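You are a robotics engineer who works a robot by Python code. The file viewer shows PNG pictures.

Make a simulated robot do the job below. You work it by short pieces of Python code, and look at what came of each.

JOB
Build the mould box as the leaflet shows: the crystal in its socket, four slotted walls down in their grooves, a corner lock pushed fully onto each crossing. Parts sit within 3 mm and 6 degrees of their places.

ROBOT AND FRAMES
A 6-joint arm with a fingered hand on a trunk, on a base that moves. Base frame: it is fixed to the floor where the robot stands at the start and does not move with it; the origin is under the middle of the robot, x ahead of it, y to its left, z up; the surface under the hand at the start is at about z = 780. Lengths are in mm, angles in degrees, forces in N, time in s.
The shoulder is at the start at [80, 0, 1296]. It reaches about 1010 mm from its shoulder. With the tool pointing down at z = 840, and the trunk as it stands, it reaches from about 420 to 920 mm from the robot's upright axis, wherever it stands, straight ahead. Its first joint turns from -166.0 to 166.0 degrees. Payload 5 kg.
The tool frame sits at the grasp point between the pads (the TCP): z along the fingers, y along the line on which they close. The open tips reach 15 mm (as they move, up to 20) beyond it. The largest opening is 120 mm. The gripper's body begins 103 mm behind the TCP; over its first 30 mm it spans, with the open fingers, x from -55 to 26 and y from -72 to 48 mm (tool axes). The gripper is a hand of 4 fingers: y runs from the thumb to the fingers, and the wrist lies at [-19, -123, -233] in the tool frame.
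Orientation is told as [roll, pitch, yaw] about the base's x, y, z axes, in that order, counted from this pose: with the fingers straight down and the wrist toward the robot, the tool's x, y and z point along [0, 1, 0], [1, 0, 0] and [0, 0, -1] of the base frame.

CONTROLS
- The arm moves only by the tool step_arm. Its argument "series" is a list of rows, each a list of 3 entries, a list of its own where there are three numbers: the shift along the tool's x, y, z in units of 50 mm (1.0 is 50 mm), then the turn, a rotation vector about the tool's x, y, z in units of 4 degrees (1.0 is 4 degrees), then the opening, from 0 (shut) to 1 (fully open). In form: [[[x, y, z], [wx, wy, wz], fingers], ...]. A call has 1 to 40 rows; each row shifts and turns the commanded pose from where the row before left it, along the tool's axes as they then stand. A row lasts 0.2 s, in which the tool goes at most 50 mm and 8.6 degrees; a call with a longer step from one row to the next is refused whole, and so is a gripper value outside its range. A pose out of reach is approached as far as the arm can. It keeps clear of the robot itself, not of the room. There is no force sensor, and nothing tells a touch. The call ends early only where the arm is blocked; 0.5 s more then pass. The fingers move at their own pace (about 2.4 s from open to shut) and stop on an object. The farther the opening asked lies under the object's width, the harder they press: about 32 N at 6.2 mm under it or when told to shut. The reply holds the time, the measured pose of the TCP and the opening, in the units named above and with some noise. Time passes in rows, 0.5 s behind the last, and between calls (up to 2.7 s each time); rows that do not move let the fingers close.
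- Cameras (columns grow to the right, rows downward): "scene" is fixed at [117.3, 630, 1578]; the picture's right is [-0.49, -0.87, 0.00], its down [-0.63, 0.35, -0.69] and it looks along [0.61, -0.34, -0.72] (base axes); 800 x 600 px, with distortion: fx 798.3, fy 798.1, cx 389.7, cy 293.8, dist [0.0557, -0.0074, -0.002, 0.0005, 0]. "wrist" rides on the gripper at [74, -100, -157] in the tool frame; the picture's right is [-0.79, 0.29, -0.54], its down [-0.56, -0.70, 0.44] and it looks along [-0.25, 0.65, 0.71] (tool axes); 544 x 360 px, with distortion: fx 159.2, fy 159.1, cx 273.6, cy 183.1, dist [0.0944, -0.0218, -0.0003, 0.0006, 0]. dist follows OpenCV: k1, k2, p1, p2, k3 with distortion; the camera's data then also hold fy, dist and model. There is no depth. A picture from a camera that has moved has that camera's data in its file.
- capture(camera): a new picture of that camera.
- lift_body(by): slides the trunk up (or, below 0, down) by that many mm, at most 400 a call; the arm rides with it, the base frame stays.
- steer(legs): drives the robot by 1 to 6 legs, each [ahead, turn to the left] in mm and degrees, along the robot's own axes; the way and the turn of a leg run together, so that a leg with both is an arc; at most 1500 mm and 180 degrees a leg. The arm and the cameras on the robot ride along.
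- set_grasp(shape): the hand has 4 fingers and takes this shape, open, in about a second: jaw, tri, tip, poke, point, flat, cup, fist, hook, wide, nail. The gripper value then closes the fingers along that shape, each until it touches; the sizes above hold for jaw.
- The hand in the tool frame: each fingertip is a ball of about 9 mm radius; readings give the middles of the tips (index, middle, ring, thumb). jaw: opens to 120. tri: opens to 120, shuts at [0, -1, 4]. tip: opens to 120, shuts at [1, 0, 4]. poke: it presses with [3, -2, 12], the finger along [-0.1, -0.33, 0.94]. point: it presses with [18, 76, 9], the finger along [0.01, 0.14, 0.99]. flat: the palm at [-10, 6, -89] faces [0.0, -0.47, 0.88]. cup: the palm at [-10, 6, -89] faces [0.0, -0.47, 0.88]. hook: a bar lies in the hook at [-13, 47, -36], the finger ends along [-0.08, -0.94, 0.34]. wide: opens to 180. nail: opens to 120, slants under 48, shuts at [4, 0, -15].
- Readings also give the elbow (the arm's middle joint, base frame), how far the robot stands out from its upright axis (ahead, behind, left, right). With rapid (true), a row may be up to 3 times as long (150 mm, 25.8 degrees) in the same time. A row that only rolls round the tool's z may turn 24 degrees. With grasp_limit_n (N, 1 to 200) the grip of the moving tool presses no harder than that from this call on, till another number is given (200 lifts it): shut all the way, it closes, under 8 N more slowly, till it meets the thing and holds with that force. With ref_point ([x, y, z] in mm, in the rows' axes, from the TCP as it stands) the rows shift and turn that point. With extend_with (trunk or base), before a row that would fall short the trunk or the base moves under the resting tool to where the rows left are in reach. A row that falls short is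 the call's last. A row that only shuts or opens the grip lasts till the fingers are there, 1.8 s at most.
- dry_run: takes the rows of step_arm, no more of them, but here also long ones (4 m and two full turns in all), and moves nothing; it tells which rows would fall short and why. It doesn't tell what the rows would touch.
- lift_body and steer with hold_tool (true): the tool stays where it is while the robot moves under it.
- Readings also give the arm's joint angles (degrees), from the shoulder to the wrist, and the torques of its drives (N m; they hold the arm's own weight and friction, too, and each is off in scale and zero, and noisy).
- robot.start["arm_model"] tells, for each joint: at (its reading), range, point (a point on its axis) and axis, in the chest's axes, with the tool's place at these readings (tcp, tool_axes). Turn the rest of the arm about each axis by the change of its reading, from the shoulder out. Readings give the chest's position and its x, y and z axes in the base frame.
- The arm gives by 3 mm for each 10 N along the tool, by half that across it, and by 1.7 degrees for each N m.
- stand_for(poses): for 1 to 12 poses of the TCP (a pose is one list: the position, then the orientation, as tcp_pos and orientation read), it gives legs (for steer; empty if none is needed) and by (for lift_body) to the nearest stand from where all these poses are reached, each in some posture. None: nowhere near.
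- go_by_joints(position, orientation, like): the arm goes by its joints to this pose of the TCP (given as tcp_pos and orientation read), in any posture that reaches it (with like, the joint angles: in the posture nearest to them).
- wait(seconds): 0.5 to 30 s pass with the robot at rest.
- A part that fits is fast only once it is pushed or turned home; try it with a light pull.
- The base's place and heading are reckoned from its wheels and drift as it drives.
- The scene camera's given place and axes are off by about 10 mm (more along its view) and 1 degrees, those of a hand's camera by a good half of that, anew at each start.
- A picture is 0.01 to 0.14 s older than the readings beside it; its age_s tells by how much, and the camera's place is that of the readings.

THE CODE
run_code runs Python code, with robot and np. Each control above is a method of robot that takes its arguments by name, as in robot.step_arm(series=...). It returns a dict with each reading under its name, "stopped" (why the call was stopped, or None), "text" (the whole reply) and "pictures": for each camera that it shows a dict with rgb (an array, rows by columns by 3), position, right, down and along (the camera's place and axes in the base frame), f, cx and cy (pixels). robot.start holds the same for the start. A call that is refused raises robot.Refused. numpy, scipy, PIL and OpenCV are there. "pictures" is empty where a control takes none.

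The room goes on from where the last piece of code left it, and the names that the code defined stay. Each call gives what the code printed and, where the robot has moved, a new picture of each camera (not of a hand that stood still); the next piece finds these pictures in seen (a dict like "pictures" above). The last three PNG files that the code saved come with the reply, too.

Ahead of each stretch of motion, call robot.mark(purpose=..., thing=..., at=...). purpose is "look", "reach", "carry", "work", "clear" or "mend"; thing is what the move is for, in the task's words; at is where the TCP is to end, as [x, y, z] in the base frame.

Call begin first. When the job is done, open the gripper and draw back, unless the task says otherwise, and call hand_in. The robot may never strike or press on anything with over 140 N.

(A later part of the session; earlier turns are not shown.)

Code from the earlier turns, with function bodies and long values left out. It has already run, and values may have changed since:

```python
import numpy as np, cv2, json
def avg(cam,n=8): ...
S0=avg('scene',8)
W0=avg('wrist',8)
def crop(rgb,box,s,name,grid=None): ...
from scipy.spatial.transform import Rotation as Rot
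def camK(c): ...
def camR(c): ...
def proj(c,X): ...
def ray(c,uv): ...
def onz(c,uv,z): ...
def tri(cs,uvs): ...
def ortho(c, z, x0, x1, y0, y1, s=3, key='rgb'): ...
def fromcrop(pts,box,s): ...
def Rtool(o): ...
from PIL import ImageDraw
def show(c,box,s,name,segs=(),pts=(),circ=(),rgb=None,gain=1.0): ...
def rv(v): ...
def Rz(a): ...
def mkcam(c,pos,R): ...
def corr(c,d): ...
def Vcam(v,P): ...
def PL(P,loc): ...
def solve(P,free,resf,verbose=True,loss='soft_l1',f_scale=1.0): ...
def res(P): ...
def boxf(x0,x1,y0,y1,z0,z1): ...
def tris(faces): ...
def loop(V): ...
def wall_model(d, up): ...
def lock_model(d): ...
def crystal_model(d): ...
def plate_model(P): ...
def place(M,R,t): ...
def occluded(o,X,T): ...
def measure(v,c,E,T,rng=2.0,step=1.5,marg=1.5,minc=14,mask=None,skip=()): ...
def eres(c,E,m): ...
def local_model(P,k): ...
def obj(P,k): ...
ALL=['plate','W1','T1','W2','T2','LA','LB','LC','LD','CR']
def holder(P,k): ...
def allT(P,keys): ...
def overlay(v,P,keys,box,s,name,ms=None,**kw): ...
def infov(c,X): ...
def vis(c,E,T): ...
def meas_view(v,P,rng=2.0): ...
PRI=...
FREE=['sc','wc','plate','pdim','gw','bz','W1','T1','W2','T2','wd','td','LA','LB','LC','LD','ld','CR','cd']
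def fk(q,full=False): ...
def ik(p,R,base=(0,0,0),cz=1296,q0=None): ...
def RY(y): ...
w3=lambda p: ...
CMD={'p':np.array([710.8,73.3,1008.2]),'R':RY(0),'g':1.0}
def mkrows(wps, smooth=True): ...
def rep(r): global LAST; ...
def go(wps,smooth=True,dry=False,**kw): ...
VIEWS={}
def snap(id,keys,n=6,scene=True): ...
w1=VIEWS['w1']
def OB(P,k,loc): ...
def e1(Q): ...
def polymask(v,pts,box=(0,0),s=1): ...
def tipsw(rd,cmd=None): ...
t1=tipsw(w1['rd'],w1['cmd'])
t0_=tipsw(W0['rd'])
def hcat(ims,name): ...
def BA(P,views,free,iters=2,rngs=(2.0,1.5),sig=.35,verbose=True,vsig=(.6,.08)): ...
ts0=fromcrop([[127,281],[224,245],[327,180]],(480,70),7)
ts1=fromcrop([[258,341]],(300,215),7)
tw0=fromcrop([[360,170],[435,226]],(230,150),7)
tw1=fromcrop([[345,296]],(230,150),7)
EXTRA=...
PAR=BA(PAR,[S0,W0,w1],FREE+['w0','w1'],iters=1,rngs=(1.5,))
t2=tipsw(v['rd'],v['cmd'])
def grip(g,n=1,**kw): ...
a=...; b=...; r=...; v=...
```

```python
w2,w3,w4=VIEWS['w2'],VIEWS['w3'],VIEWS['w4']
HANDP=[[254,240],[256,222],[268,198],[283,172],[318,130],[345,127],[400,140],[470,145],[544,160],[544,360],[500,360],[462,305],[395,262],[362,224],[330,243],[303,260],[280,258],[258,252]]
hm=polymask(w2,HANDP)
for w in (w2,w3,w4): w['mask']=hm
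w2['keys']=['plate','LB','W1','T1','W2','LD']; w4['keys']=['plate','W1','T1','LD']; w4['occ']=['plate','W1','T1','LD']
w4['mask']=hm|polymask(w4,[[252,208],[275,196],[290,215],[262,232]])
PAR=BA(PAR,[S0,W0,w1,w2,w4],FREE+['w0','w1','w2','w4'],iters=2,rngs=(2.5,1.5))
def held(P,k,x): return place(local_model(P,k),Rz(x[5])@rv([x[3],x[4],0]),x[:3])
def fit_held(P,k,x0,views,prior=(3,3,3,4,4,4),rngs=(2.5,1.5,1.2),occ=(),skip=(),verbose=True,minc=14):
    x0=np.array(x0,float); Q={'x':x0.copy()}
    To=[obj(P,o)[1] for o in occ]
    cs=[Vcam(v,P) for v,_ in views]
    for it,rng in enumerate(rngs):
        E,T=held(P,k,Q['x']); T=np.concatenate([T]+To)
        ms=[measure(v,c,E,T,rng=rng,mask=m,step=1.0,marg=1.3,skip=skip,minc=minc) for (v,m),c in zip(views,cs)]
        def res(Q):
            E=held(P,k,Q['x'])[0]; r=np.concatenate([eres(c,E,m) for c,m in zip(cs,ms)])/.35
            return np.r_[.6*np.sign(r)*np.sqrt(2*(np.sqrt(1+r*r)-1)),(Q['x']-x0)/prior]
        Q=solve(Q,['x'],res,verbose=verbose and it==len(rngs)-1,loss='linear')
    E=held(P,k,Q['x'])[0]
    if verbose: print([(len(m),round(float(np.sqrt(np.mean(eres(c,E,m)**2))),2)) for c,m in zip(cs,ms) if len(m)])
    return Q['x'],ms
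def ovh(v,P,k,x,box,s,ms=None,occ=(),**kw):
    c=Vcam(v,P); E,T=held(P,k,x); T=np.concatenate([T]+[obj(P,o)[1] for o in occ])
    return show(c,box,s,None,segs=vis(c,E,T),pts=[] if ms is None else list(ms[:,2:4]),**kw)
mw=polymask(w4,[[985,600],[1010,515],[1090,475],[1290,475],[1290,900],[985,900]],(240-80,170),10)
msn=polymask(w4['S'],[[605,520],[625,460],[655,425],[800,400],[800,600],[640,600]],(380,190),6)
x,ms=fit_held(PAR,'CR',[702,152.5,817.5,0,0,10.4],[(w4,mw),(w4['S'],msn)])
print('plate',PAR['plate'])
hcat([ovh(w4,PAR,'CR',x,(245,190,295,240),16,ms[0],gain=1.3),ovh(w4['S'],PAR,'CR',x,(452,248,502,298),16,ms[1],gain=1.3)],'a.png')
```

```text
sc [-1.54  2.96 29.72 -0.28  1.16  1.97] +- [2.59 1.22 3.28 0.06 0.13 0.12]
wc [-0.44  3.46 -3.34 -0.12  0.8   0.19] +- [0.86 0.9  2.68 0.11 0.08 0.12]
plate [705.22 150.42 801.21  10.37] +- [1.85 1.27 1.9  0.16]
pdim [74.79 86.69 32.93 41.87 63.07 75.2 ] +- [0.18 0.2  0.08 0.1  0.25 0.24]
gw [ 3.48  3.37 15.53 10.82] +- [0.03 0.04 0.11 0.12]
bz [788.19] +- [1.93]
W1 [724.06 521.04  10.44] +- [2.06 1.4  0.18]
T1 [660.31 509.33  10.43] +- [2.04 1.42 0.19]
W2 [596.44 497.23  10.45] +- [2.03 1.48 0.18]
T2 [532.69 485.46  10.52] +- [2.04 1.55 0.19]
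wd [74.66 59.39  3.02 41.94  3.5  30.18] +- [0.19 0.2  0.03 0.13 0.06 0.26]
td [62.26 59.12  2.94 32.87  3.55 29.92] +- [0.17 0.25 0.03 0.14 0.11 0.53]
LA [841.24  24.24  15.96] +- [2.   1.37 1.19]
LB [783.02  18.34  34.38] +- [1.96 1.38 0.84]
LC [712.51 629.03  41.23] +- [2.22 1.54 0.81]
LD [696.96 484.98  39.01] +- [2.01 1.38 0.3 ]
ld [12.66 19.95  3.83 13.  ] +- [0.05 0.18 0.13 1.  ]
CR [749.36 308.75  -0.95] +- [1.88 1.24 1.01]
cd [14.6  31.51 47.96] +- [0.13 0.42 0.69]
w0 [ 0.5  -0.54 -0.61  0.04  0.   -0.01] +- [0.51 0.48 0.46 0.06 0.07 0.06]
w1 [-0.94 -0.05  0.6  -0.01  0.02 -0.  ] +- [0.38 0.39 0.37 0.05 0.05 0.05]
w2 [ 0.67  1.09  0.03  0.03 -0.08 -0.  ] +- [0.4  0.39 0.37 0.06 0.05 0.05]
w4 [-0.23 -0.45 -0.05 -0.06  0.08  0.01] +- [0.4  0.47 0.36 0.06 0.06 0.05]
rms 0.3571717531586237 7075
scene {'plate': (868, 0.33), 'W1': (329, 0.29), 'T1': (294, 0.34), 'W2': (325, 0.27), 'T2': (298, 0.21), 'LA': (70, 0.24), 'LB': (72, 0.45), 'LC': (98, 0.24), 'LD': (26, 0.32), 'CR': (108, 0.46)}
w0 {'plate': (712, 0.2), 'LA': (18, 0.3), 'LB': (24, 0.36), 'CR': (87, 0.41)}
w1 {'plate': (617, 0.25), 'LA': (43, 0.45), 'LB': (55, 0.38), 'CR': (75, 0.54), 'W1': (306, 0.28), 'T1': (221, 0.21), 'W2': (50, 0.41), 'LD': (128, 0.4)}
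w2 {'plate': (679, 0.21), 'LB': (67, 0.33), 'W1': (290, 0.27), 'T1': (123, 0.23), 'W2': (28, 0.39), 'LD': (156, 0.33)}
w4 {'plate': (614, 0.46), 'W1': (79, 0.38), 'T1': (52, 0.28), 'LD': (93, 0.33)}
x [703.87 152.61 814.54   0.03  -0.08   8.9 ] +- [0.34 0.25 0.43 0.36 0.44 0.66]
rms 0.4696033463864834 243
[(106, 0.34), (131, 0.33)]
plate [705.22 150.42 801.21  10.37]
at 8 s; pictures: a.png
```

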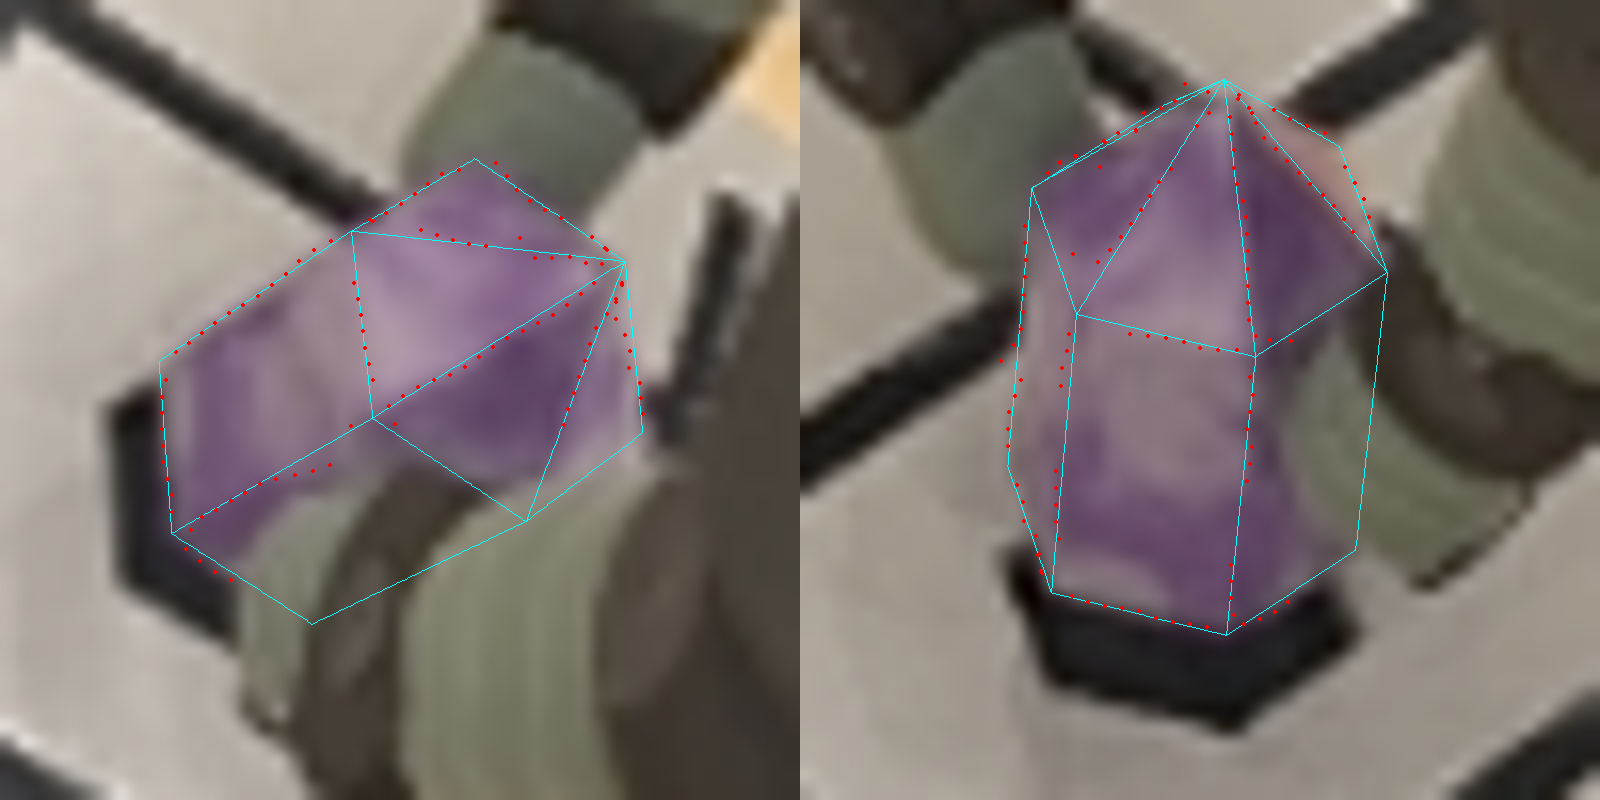

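```python
xprev=x.copy()
robot.mark(purpose='carry',thing='crystal',at=[703.4,150.3,823])
p=CMD['p']+[1.35,-2.2,-10.5]
r=go([(p,RY(11.7),None,2)])
w5=snap('w5',['plate'],n=8); w5['occ']=['plate']; w5['mask']=w4['mask']
def locate(v,P,keys=None,rngs=(2.5,1.5),verbose=True,vsig=(1.0,.12)):
    global EXTRA
    ex=EXTRA; EXTRA=[]
    try: P=BA(P,[v],[v['id']],iters=len(rngs),rngs=rngs,verbose=verbose,vsig=vsig)
    finally: EXTRA=ex
    return P
PAR=locate(w5,PAR)
msn=polymask(w5['S'],[[605,555],[625,495],[655,460],[800,435],[800,635],[640,635]],(380,190),6)
x,ms=fit_held(PAR,'CR',xprev+[1.35,-2.2,-10.5,0,0,1.3],[(w5,mw),(w5['S'],msn)])
print('plate',PAR['plate'])
hcat([ovh(w5,PAR,'CR',x,(245,190,295,240),16,ms[0],gain=1.3),ovh(w5['S'],PAR,'CR',x,(452,252,502,302),16,ms[1],gain=1.3)],'a.png')
def resplot(v,P,k,box,s,name,mag=10):
    c=Vcam(v,P); m=v['m'][k]; r_=eres(c,obj(P,k)[0],m); im=show(c,box,s,None); d=ImageDraw.Draw(im)
    for mm,rr in zip(m,r_):
        a=(mm[2:4]-box[:2]+.5)*s-.5; b=a-mm[4:6]*rr*s*mag; d.line([tuple(a),tuple(b)],fill=(255,0,0))
    im.save(name)
resplot(w5,PAR,'plate',(140,140,330,330),6,'b.png',5)
```

```text
t 9.3 stopped None tcp [702.3, 150.3, 831.4] [0.1, 0.0, 11.4] err [-1.15  0.   -0.1 ] [ 0.1   0.02 -0.3 ] width 25.0
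   tips [[2.2, 20.4, 5.1], [-11.5, -2.8, -69.3], [-33.1, -4.8, -78.6], [-0.3, -23.1, 3.0]] q [-11.8, 23.7, 0.0, 94.4, -0.2, -81.0, 0.4] tau [-0.58, 21.49, 2.41, 7.57, -0.15, 1.36, 0.05] chest [0.1, 0.5, 1295.8]
w5 [ 0.32  0.7   0.63  0.01 -0.01 -0.04] +- [0.37 0.28 0.14 0.07 0.09 0.05]
rms 0.2809332849164048 642
w5 {'plate': (636, 0.18)}
x [701.79 152.06 804.61   3.28   3.31   9.35] +- [0.34 0.27 0.46 0.43 0.49 0.77]
rms 0.6479680438233152 243
[(114, 0.45), (123, 0.5)]
plate [705.22 150.42 801.21  10.37]
at 9 s; pictures: scene, wrist, a.png, b.png
```

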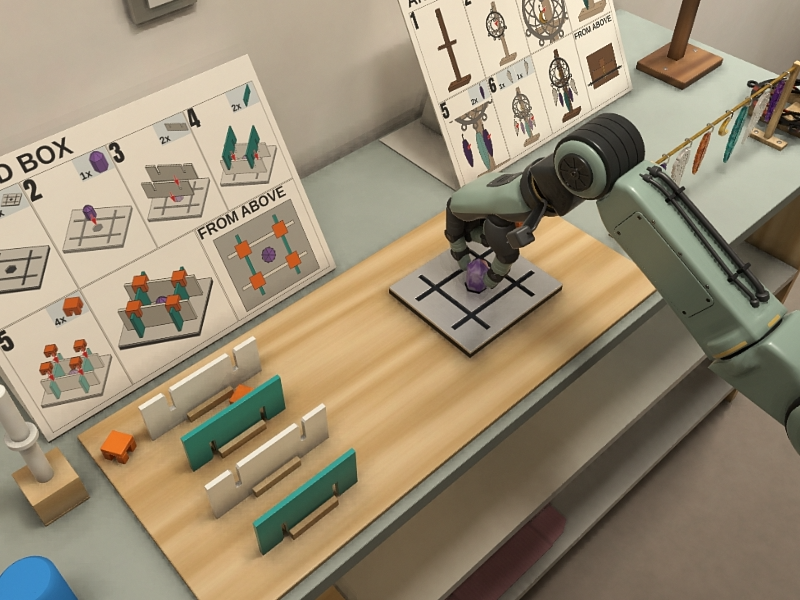

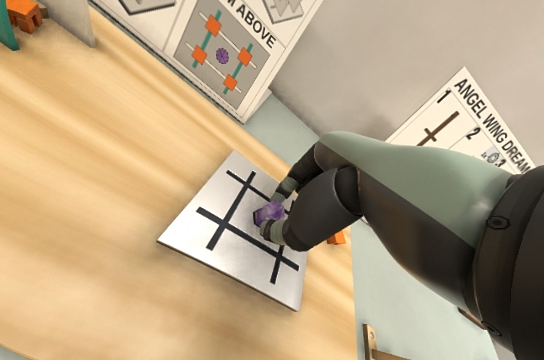

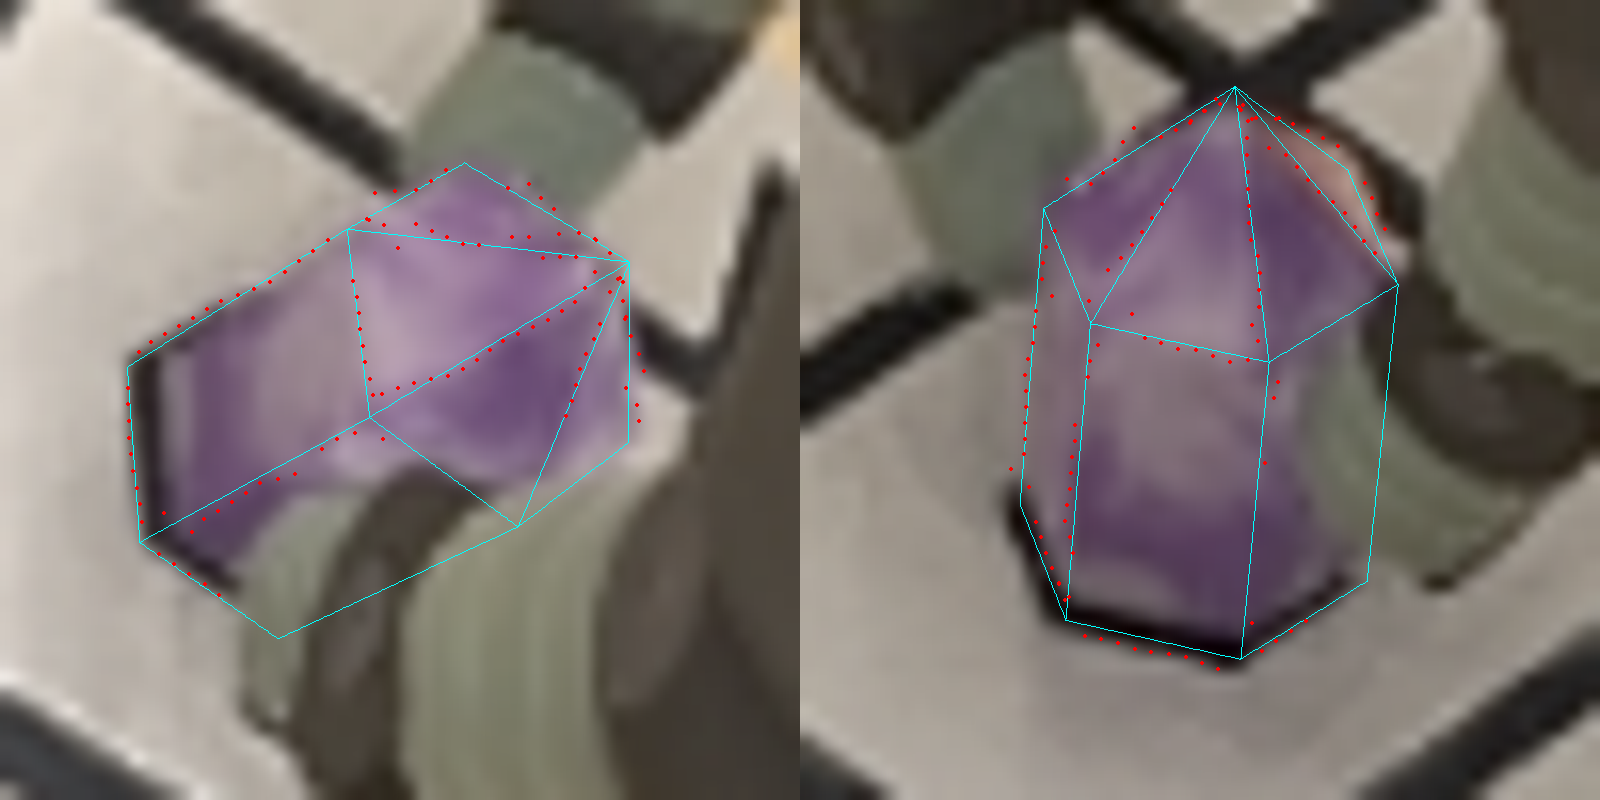

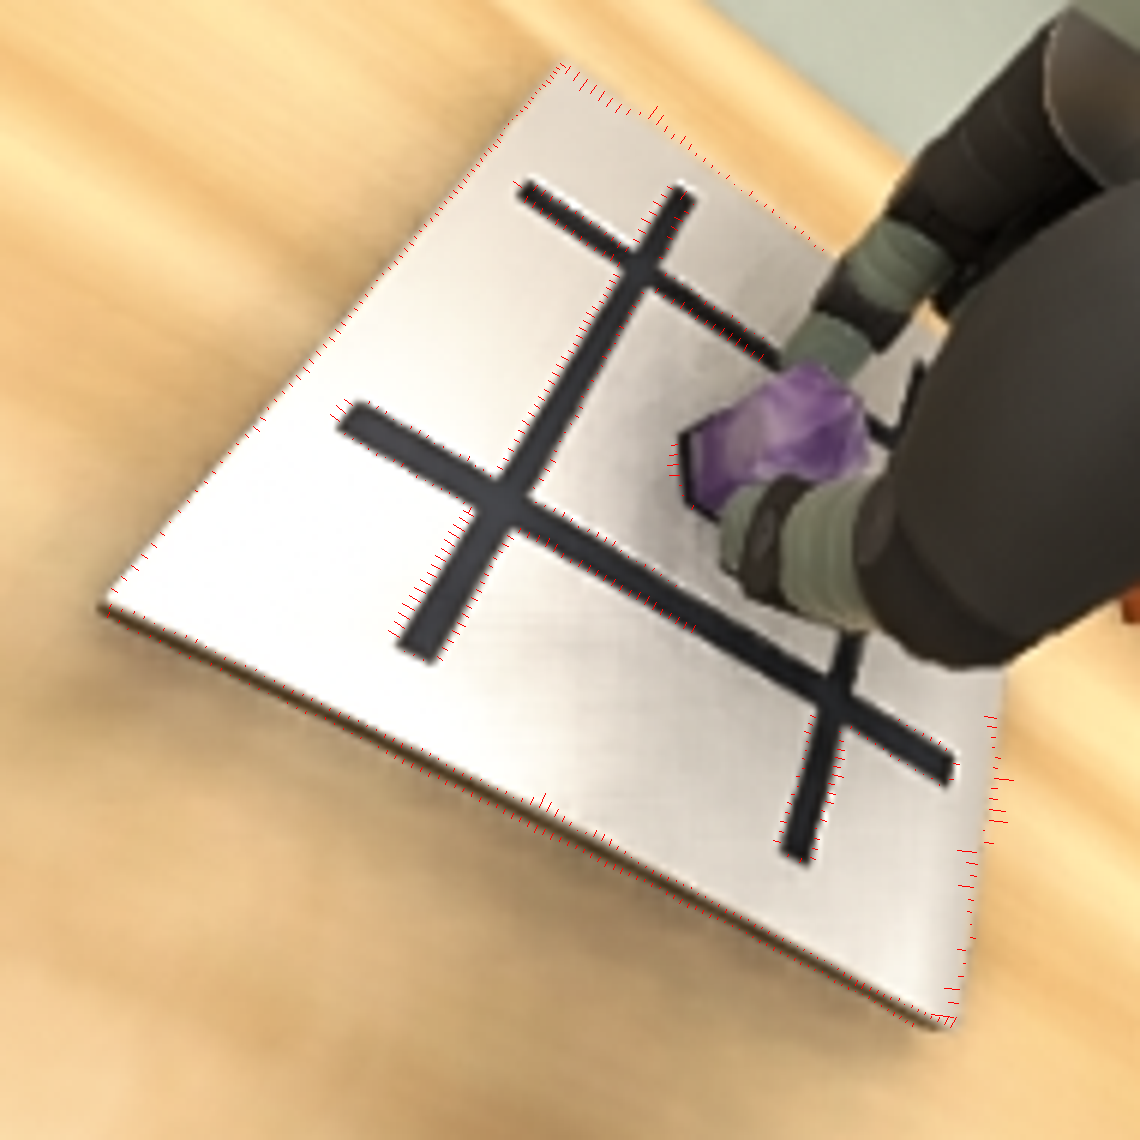

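```python
NPE=len(plate_model(PAR)[0])
def meas_view(v,P,rng=2.0):
    c=Vcam(v,P); T=allT(P,v.get('occ',v['keys'])); 
    if 'handT' in v: T=np.concatenate([T,v['handT']])
    v['m']={k:measure(v,c,obj(P,k)[0],T,rng=rng,mask=v.get('mask'),skip=range(NPE-4,NPE) if k=='plate' else ()) for k in v['keys']}
PAR['pdim']
w5['keys']=['plate','W1','T1','LD']; w5['occ']=w5['keys']
PRI['gw']=([3.5,3.5,15.5,11],[1,1,1,.3])
PAR=BA(PAR,[S0,W0,w1,w2,w4,w5],FREE+['w0','w1','w2','w4','w5'],iters=1,rngs=(1.5,))
def xR(x): return Rz(x[5])@rv([x[3],x[4],0])
def Rx2(R,t):
    z=R[:,2]; yaw=np.degrees(np.arctan2(R[1,0]-R[0,1],R[0,0]+R[1,1])); w=np.degrees(Rot.from_matrix(Rz(-yaw)@R).as_rotvec()); return np.r_[t,w[0],w[1],yaw]
def transfer(x,va,vb,P):
    a,b=Vcam(va,P),Vcam(vb,P); D=camR(b)@camR(a).T
    return Rx2(D@xR(x),b['position']+D@(x[:3]-a['position']))
msn4=polymask(w4['S'],[[605,520],[625,460],[655,425],[800,400],[800,600],[640,600]],(380,190),6)
x4,ms=fit_held(PAR,'CR',xprev,[(w4,mw),(w4['S'],msn4)],rngs=(1.5,1.2))
x5=transfer(x4,w4,w5,PAR); print(x5,PAR['plate'])
x,ms=fit_held(PAR,'CR',x5,[(w5,mw),(w5['S'],msn)],rngs=(1.0,1.0),skip=range(6),prior=(1,1,1,1,1,1))
hcat([ovh(w5,PAR,'CR',x5,(245,190,295,240),16,gain=1.3),ovh(w5['S'],PAR,'CR',x5,(452,252,502,302),16,gain=1.3)],'a.png')
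```

```text
sc [-1.06  3.19 28.88 -0.27  1.13  1.95] +- [2.55 1.24 3.21 0.06 0.13 0.12]
wc [-0.66  3.86 -4.54 -0.04  0.83  0.19] +- [0.85 0.89 2.46 0.11 0.08 0.12]
plate [704.43 150.87 802.1   10.37] +- [1.69 1.17 1.72 0.16]
pdim [74.92 86.57 32.94 41.87 63.09 75.26] +- [0.17 0.2  0.08 0.1  0.21 0.22]
gw [ 3.47  3.42 15.54 11.  ] +- [0.03 0.03 0.1  0.3 ]
bz [789.26] +- [1.75]
W1 [722.97 521.41  10.46] +- [1.9  1.36 0.17]
T1 [659.27 509.64  10.45] +- [1.9  1.39 0.18]
W2 [595.47 497.52  10.5 ] +- [1.9  1.44 0.18]
T2 [531.74 485.73  10.55] +- [1.92 1.51 0.19]
wd [74.58 59.33  3.02 41.88  3.49 30.15] +- [0.19 0.2  0.03 0.13 0.06 0.26]
td [62.2  59.07  2.94 32.83  3.57 29.91] +- [0.17 0.24 0.03 0.14 0.11 0.53]
LA [840.43  24.96  15.84] +- [1.82 1.24 1.17]
LB [782.2   19.07  34.35] +- [1.79 1.25 0.84]
LC [711.4  629.28  41.25] +- [2.07 1.52 0.81]
LD [695.9  485.38  38.88] +- [1.86 1.34 0.28]
ld [12.65 19.92  3.86 13.  ] +- [0.05 0.16 0.12 1.  ]
CR [748.51 309.15  -1.  ] +- [1.72 1.17 1.  ]
cd [14.62 31.29 47.58] +- [0.13 0.42 0.69]
w0 [ 0.26 -0.36 -0.52  0.05  0.01  0.02] +- [0.49 0.47 0.44 0.06 0.06 0.06]
w1 [-0.89 -0.28  0.36 -0.03 -0.   -0.02] +- [0.37 0.38 0.35 0.05 0.05 0.04]
w2 [ 0.73  0.89 -0.2   0.02 -0.1  -0.01] +- [0.39 0.38 0.35 0.05 0.05 0.04]
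w4 [-0.27 -0.51 -0.11 -0.01  0.08  0.01] +- [0.35 0.39 0.32 0.06 0.06 0.04]
w5 [ 0.16  0.31  0.44 -0.03  0.03  0.01] +- [0.35 0.4  0.32 0.06 0.06 0.04]
rms 0.32166837143929017 7329
scene {'plate': (725, 0.34), 'W1': (329, 0.29), 'T1': (294, 0.34), 'W2': (323, 0.24), 'T2': (297, 0.21), 'LA': (70, 0.22), 'LB': (71, 0.42), 'LC': (97, 0.24), 'LD': (27, 0.34), 'CR': (107, 0.46)}
w0 {'plate': (633, 0.13), 'LA': (18, 0.3), 'LB': (23, 0.37), 'CR': (89, 0.43)}
w1 {'plate': (554, 0.27), 'LA': (43, 0.34), 'LB': (55, 0.38), 'CR': (73, 0.51), 'W1': (304, 0.25), 'T1': (216, 0.21), 'W2': (51, 0.42), 'LD': (128, 0.38)}
w2 {'plate': (617, 0.22), 'LB': (67, 0.33), 'W1': (288, 0.27), 'T1': (122, 0.25), 'W2': (29, 0.51), 'LD': (155, 0.33)}
w4 {'plate': (519, 0.16), 'W1': (78, 0.32), 'T1': (50, 0.21), 'LD': (93, 0.32)}
w5 {'plate': (535, 0.16), 'W1': (57, 0.27), 'T1': (37, 0.22), 'LD': (75, 0.41)}
x [703.25 152.95 815.16   0.29   0.14   8.91] +- [0.35 0.25 0.43 0.37 0.44 0.66]
rms 0.4802626180900813 247
[(105, 0.34), (136, 0.36)]
[704.97 150.09 804.13   0.25   0.17   9.77] [704.43 150.87 802.1   10.37]
x [704.31 150.34 805.21  -0.07  -0.34   9.45] +- [0.43 0.33 0.43 0.52 0.57 0.62]
rms 0.5564797725090865 207
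[(95, 0.42), (106, 0.37)]
at 9 s; pictures: a.png
```

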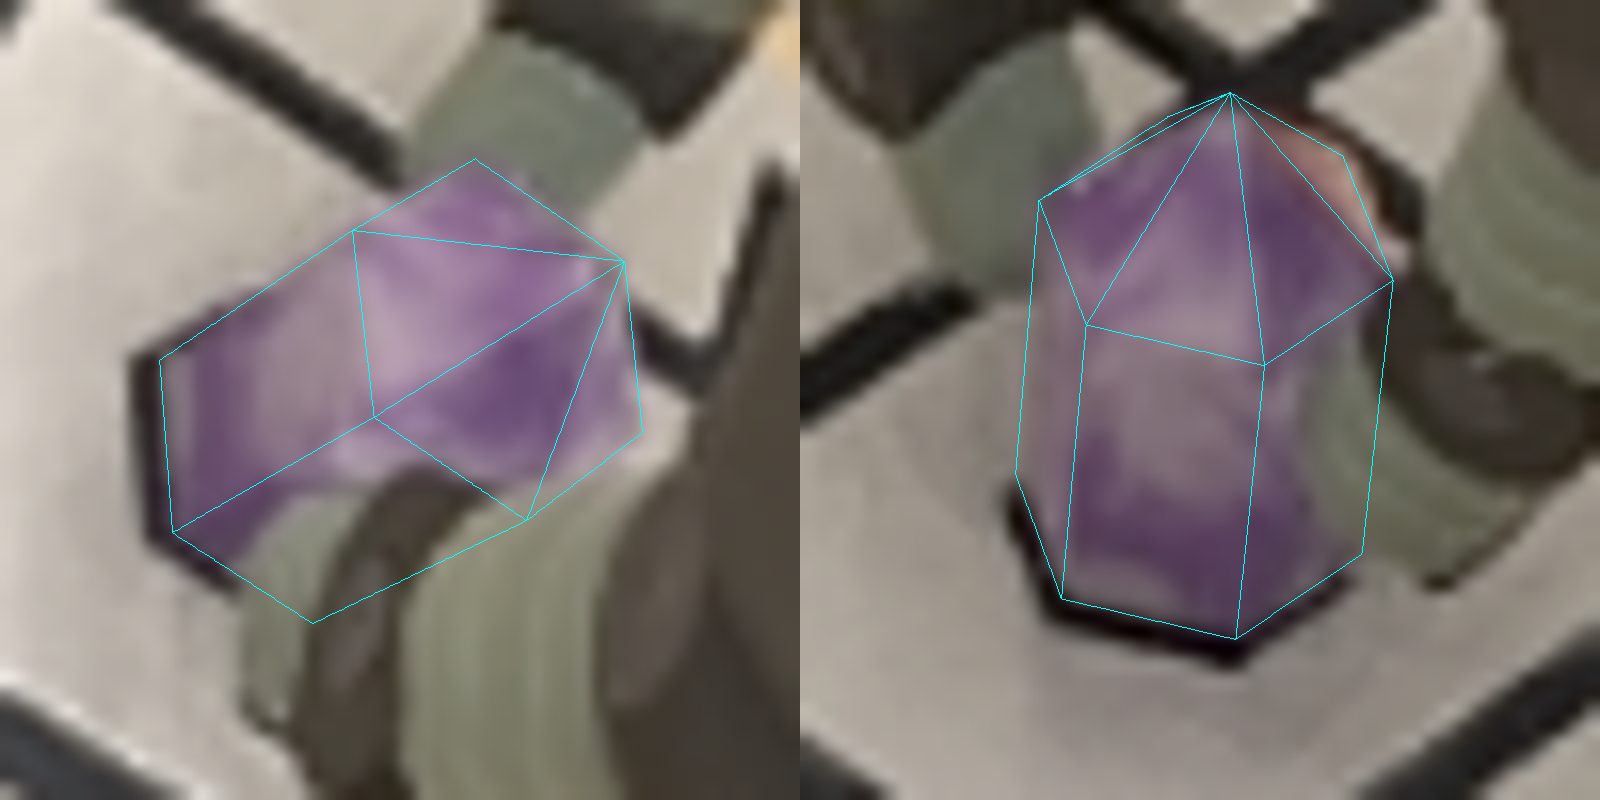

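```python
p=CMD['p']+[-0.3,0.6,0]
r=go([(p+[0,0,-1.5],RY(12.3),None,1),(p+[0,0,-10.5],None,None,3)])
w6=snap('w6',['plate','W1','T1','LD'],n=6); w6['mask']=w4['mask']
PAR=locate(w6,PAR)
x6=transfer(x4,w4,w6,PAR); print(x6,PAR['plate'])
hcat([ovh(w6,PAR,'CR',x6,(245,190,295,240),16,gain=1.3),ovh(w6['S'],PAR,'CR',x6,(452,255,502,305),16,gain=1.3)],'a.png')
```

```text
t 10.7 stopped None tcp [703.1, 150.6, 824.3] [0.1, -0.3, 12.6] err [-0.05 -0.3   3.3 ] [ 0.16 -0.27  0.3 ] width 24.1
   tips [[1.8, 18.5, 4.6], [-11.5, -2.8, -69.3], [-33.1, -4.8, -78.6], [3.1, -20.6, 2.5]] q [-11.7, 23.3, 0.0, 93.5, 0.6, -79.6, -0.8] tau [0.41, 17.79, 2.0, 5.58, -0.21, 0.5, -0.06] chest [-0.1, 0.6, 1295.7]
w6 [-0.47  1.04  1.13 -0.01 -0.03 -0.02] +- [0.23 0.24 0.12 0.06 0.06 0.02]
rms 0.3219185484210982 689
w6 {'plate': (529, 0.2), 'W1': (50, 0.27), 'T1': (43, 0.24), 'LD': (61, 0.42)}
[705.64 151.84 796.27   0.32  -0.05  10.92] [704.43 150.87 802.1   10.37]
at 11 s; pictures: scene, wrist, a.png
```

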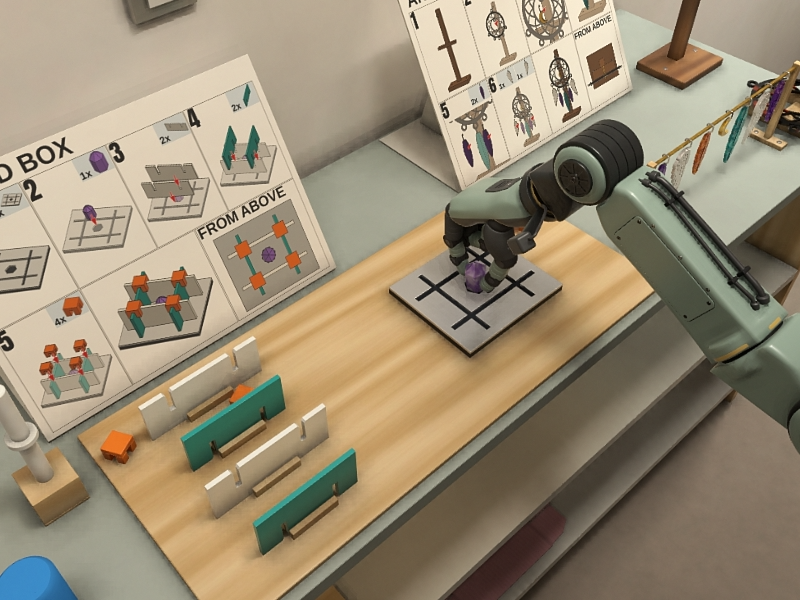

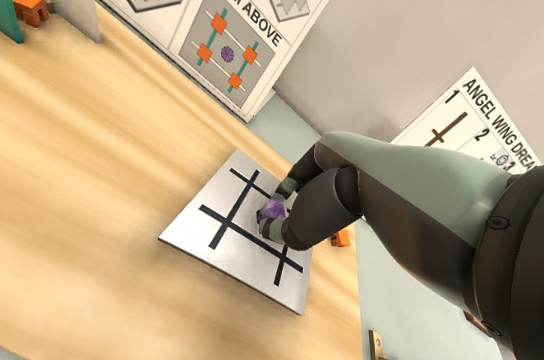

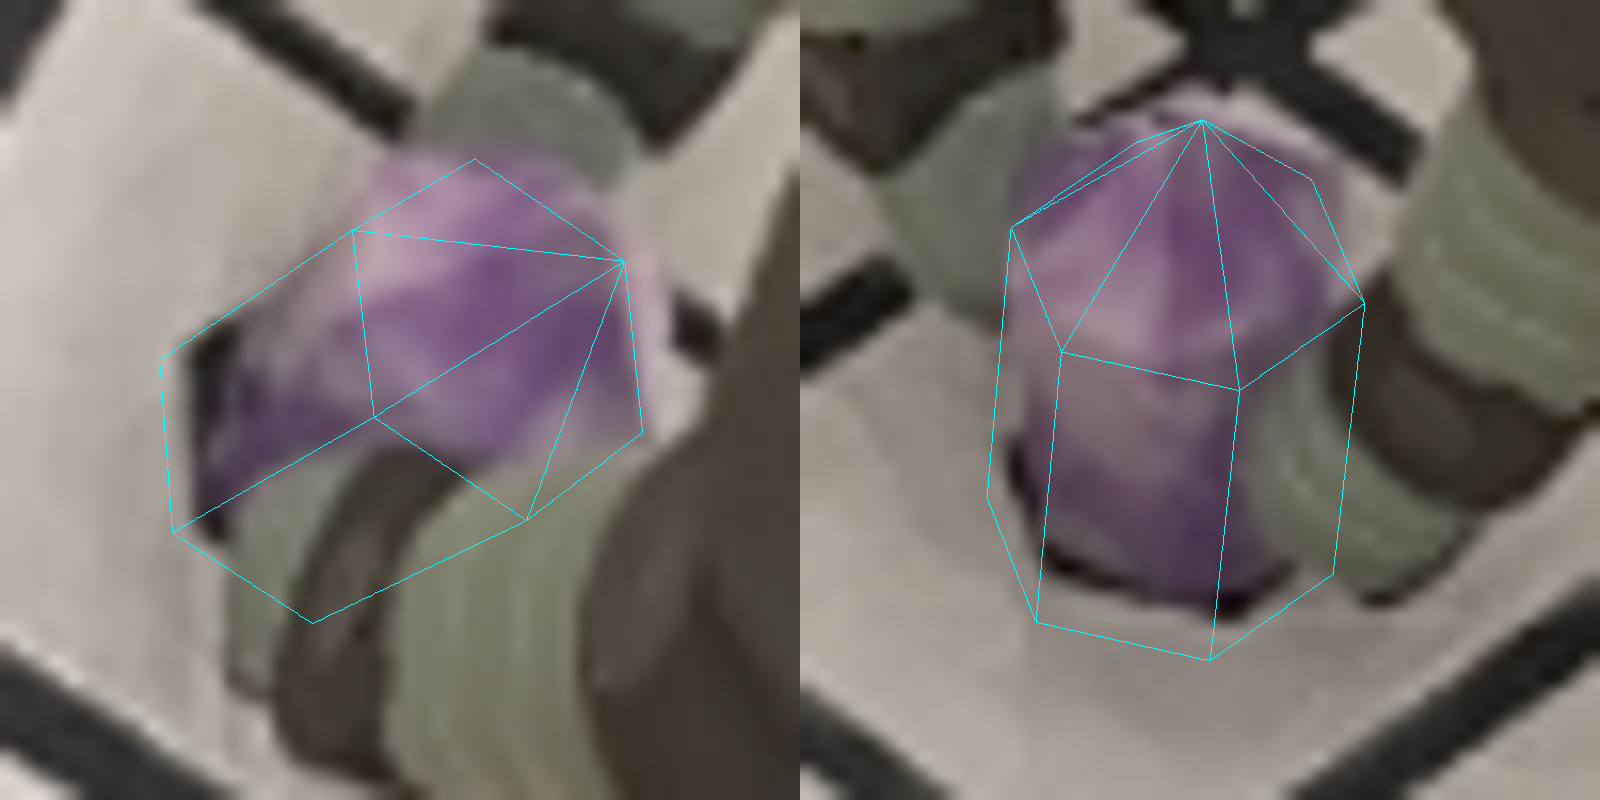

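```python
hcat([show(w6,(245,190,295,240),16,None,gain=1.5),show(w6['S'],(452,255,502,305),16,None,gain=1.5)],'a.png')
# picked vertices
mw6=polymask(w6,[[215,560],[260,480],[380,435],[480,445],[640,430],[800,430],[800,800],[215,800]],(245,190),16)
ms6=polymask(w6['S'],[[420,440],[480,330],[560,260],[800,200],[800,640],[500,620]],(452,255),16)
best=[]
for yaw in (-20,-10,0,10,20):
  for tx,ty in ((-8,0),(-8,6),(0,8),(-12,8)):
    x,ms=fit_held(PAR,'CR',[704,150,802,tx,ty,yaw],[(w6,mw6),(w6['S'],ms6)],prior=(3,3,3,8,8,15),rngs=(3,2,1.5,1.2),verbose=False,skip=range(6),minc=10)
    E=held(PAR,'CR',x)[0]; r_=np.concatenate([eres(Vcam(v,PAR),E,m) for v,m in zip((w6,w6['S']),ms)])
    best.append((np.sum(np.exp(-.5*(r_/.4)**2)),x))
best.sort(key=lambda b:-b[0])
for b in best[:6]: print(b)
x=best[0][1]
hcat([ovh(w6,PAR,'CR',x,(245,190,295,240),16,gain=1.5),ovh(w6['S'],PAR,'CR',x,(452,255,502,305),16,gain=1.5)],'b.png')
```

```text
(np.float64(166.70604814932713), array([706.03, 149.66, 803.24,  -7.4 ,  -5.19, -12.92]))
(np.float64(161.67179832898273), array([703.98, 149.98, 803.1 ,  -7.83,  -1.97, -12.22]))
(np.float64(158.8926328376878), array([704.77, 149.85, 802.64,  -7.4 ,  -2.73, -12.92]))
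(np.float64(143.55475884303894), array([704.32, 149.45, 804.16,  -9.03,  -2.82,  -9.86]))
(np.float64(138.7724116110975), array([703.05, 150.23, 802.89,  -7.29,   0.76, -11.54]))
(np.float64(120.25885420804082), array([708.38, 150.11, 805.66, -12.64,  -2.54,  -2.84]))
at 11 s; pictures: a.png, b.png
```

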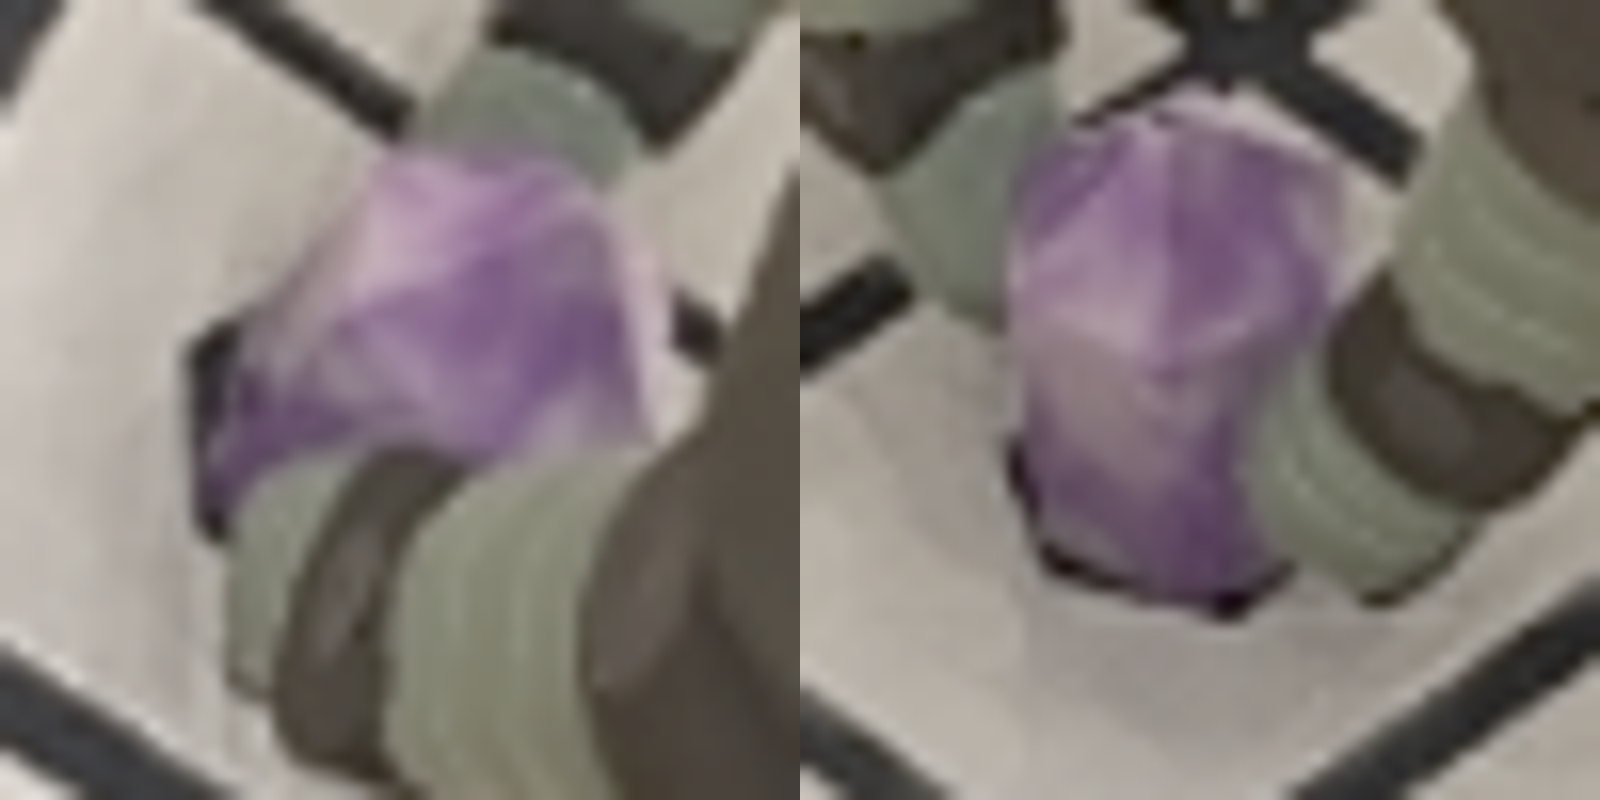

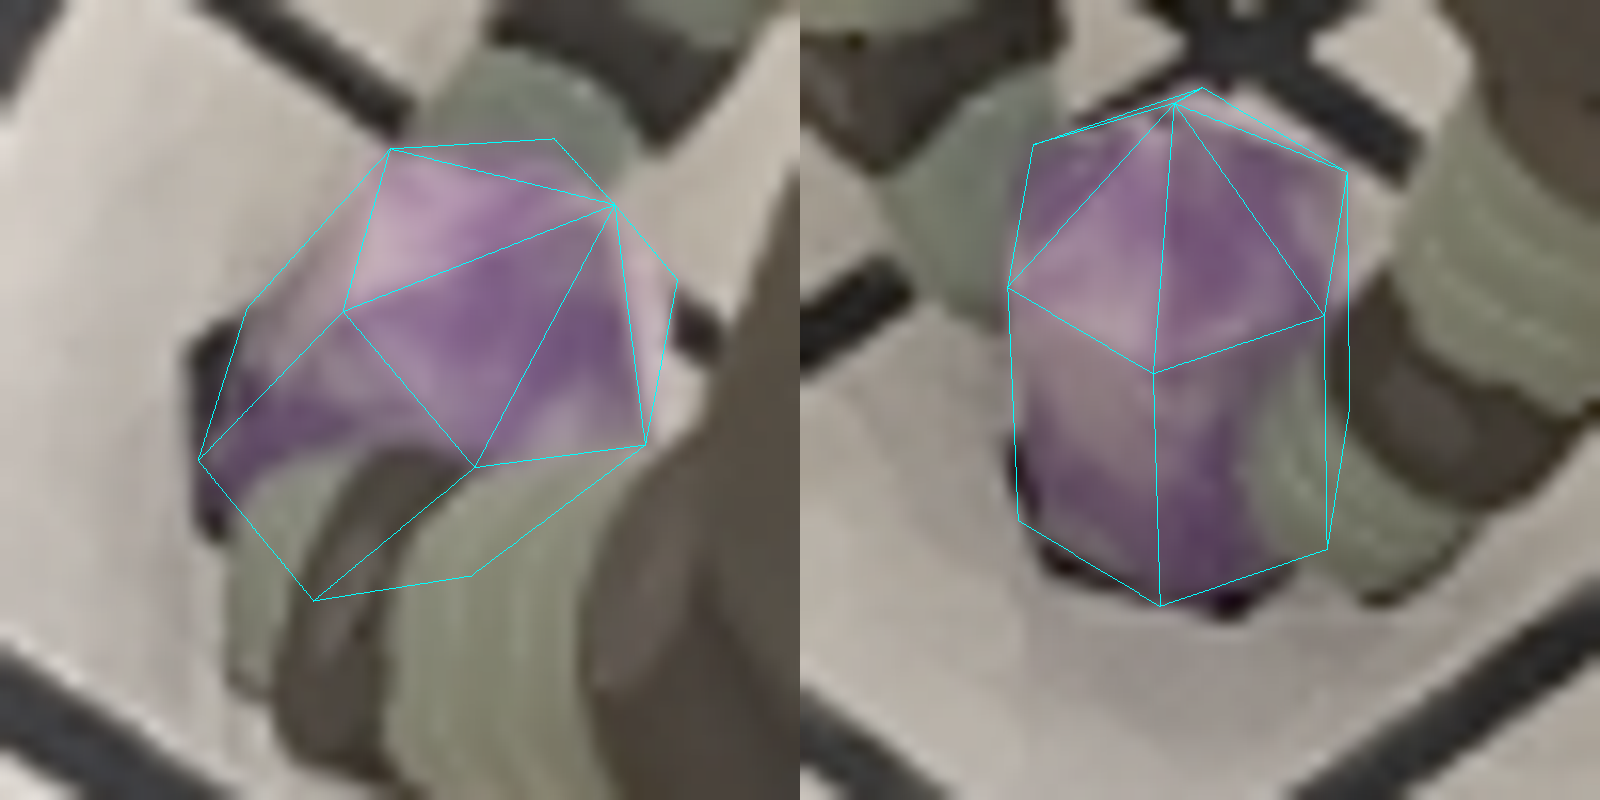

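```python
W0['cmd']={'p':np.array([710.8,73.3,1008.2]),'R':RY(0)}
ids=['w0','w1','w2','w4','w5','w6']
def cmp(ids):
    Ms=[]
    for i in ids:
        v=VIEWS[i]; c=Vcam(v,PAR); cm=v['cmd']; Ms.append((cm['R'].T@(c['position']-cm['p']),cm['R'].T@camR(c)))
    return Ms
Ms=cmp(ids[:5]); MT=np.mean([m[0] for m in Ms],0); MR=Rot.from_matrix([m[1] for m in Ms]).mean().as_matrix()
print(MT)
def toolpose(v,P=None):
    c=Vcam(v,PAR if P is None else P); R=camR(c)@MR.T; return c['position']-R@MT,R
dR=lambda A,B:np.degrees(Rot.from_matrix(A@B.T).as_rotvec())
for i in ids:
    v=VIEWS[i]; cm=v['cmd']; p,R=toolpose(v); Q=dict(PAR); Q[i]=np.zeros(6); p2,R2=toolpose(v,Q)
    pf,Rf=fk(v['rd']['joint angles']); pf=pf+v['rd']['chest position']
    print(i,'vis',p-cm['p'],dR(R,cm['R']),'| camdata',p2-cm['p'],dR(R2,cm['R']),'| read',v['rd']['tcp_pos']-cm['p'],dR(Rtool(v['rd']['orientation']),cm['R']),'| fk',pf-cm['p'])
```

```text
[  73.28 -105.45 -158.23]
w0 vis [-0.44  0.21 -0.41] [-0.02 -0.03  0.  ] | camdata [-0.58  0.02 -1.15] [-0.03  0.02 -0.01] | read [ 0.2 -0.2  0.1] [ 0.  -0.1  0. ] | fk [-0.18 -0.17 -0.54]
w1 vis [ 1.37 -0.21  0.18] [ 0.02  0.01 -0.11] | camdata [ 1.28 -0.92  0.83] [ 0.04 -0.02 -0.1 ] | read [ 0.8 -0.3  1. ] [-0.1 -0.  -0.2] | fk [ 0.73  0.28 -0.12]
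w2 vis [ 0.68  0.08 -0.72] [0.   0.06 0.21] | camdata [ 1.29  0.78 -0.7 ] [-0.07  0.02  0.14] | read [0.8 0.8 0. ] [0.  0.  0.2] | fk [ 0.59  0.01 -0.2 ]
w4 vis [-0.97  0.14  0.75] [ 0.02 -0.03  0.17] | camdata [-1.17 -0.21  0.45] [0.06 0.02 0.21] | read [-0.7  1.   1.7] [ 0.04 -0.2   0.1 ] | fk [-0.89 -0.17  0.48]
w5 vis [-0.59 -0.53  0.22] [-0.02 -0.01 -0.27] | camdata [-0.75  0.02  0.56] [ 0.01 -0.01 -0.23] | read [-1.15  0.   -0.1 ] [ 0.1   0.02 -0.3 ] | fk [-0.21 -0.38  0.38]
w6 vis [0.29 0.52 2.85] [ 0.1  -0.21  0.28] | camdata [0.33 1.   4.41] [ 0.1  -0.23  0.25] | read [-0.05 -0.3   3.3 ] [ 0.16 -0.27  0.3 ] | fk [-0.19  0.81  2.38]
at 11 s; pictures: none, as the robot has not moved
```

```python
robot.mark(purpose='mend',thing='crystal',at=[703.2,150.9,826])
r=go([(CMD['p']+[0,0,2.5],None,0.0,1),(CMD['p']+[0,0,3.0],None,0.25,2),(CMD['p']+[0,0,5],None,0.36,2)],smooth=False)
w7=snap('w7',['plate','W1','T1','LD'],n=8); w7['mask']=w4['mask']
PAR=locate(w7,PAR)
hcat([show(w7,(245,190,295,240),16,None,gain=1.5),show(w7['S'],(452,255,502,305),16,None,gain=1.5)],'a.png')
```

```text
t 12.8 stopped None tcp [703.2, 149.9, 826.1] [0.0, -0.1, 12.5] err [ 0.05 -1.    0.1 ] [ 0.02 -0.1   0.2 ] width 42.2
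   tips [[0.0, 30.7, 5.5], [-11.6, -3.1, -59.8], [-33.6, -9.2, -66.4], [-0.5, -31.4, 3.2]] q [-11.6, 23.5, 0.0, 93.6, 0.6, -80.0, -0.8] tau [0.57, 22.79, 1.78, 7.54, 0.05, 1.12, -0.04] chest [0.1, 0.6, 1295.8]
w7 [-2.18  0.19  0.31 -0.03 -0.11 -0.02] +- [0.23 0.24 0.12 0.06 0.06 0.02]
rms 0.30063173525745246 698
w7 {'plate': (535, 0.17), 'W1': (56, 0.31), 'T1': (41, 0.34), 'LD': (60, 0.38)}
at 13 s; pictures: scene, wrist, a.png
```

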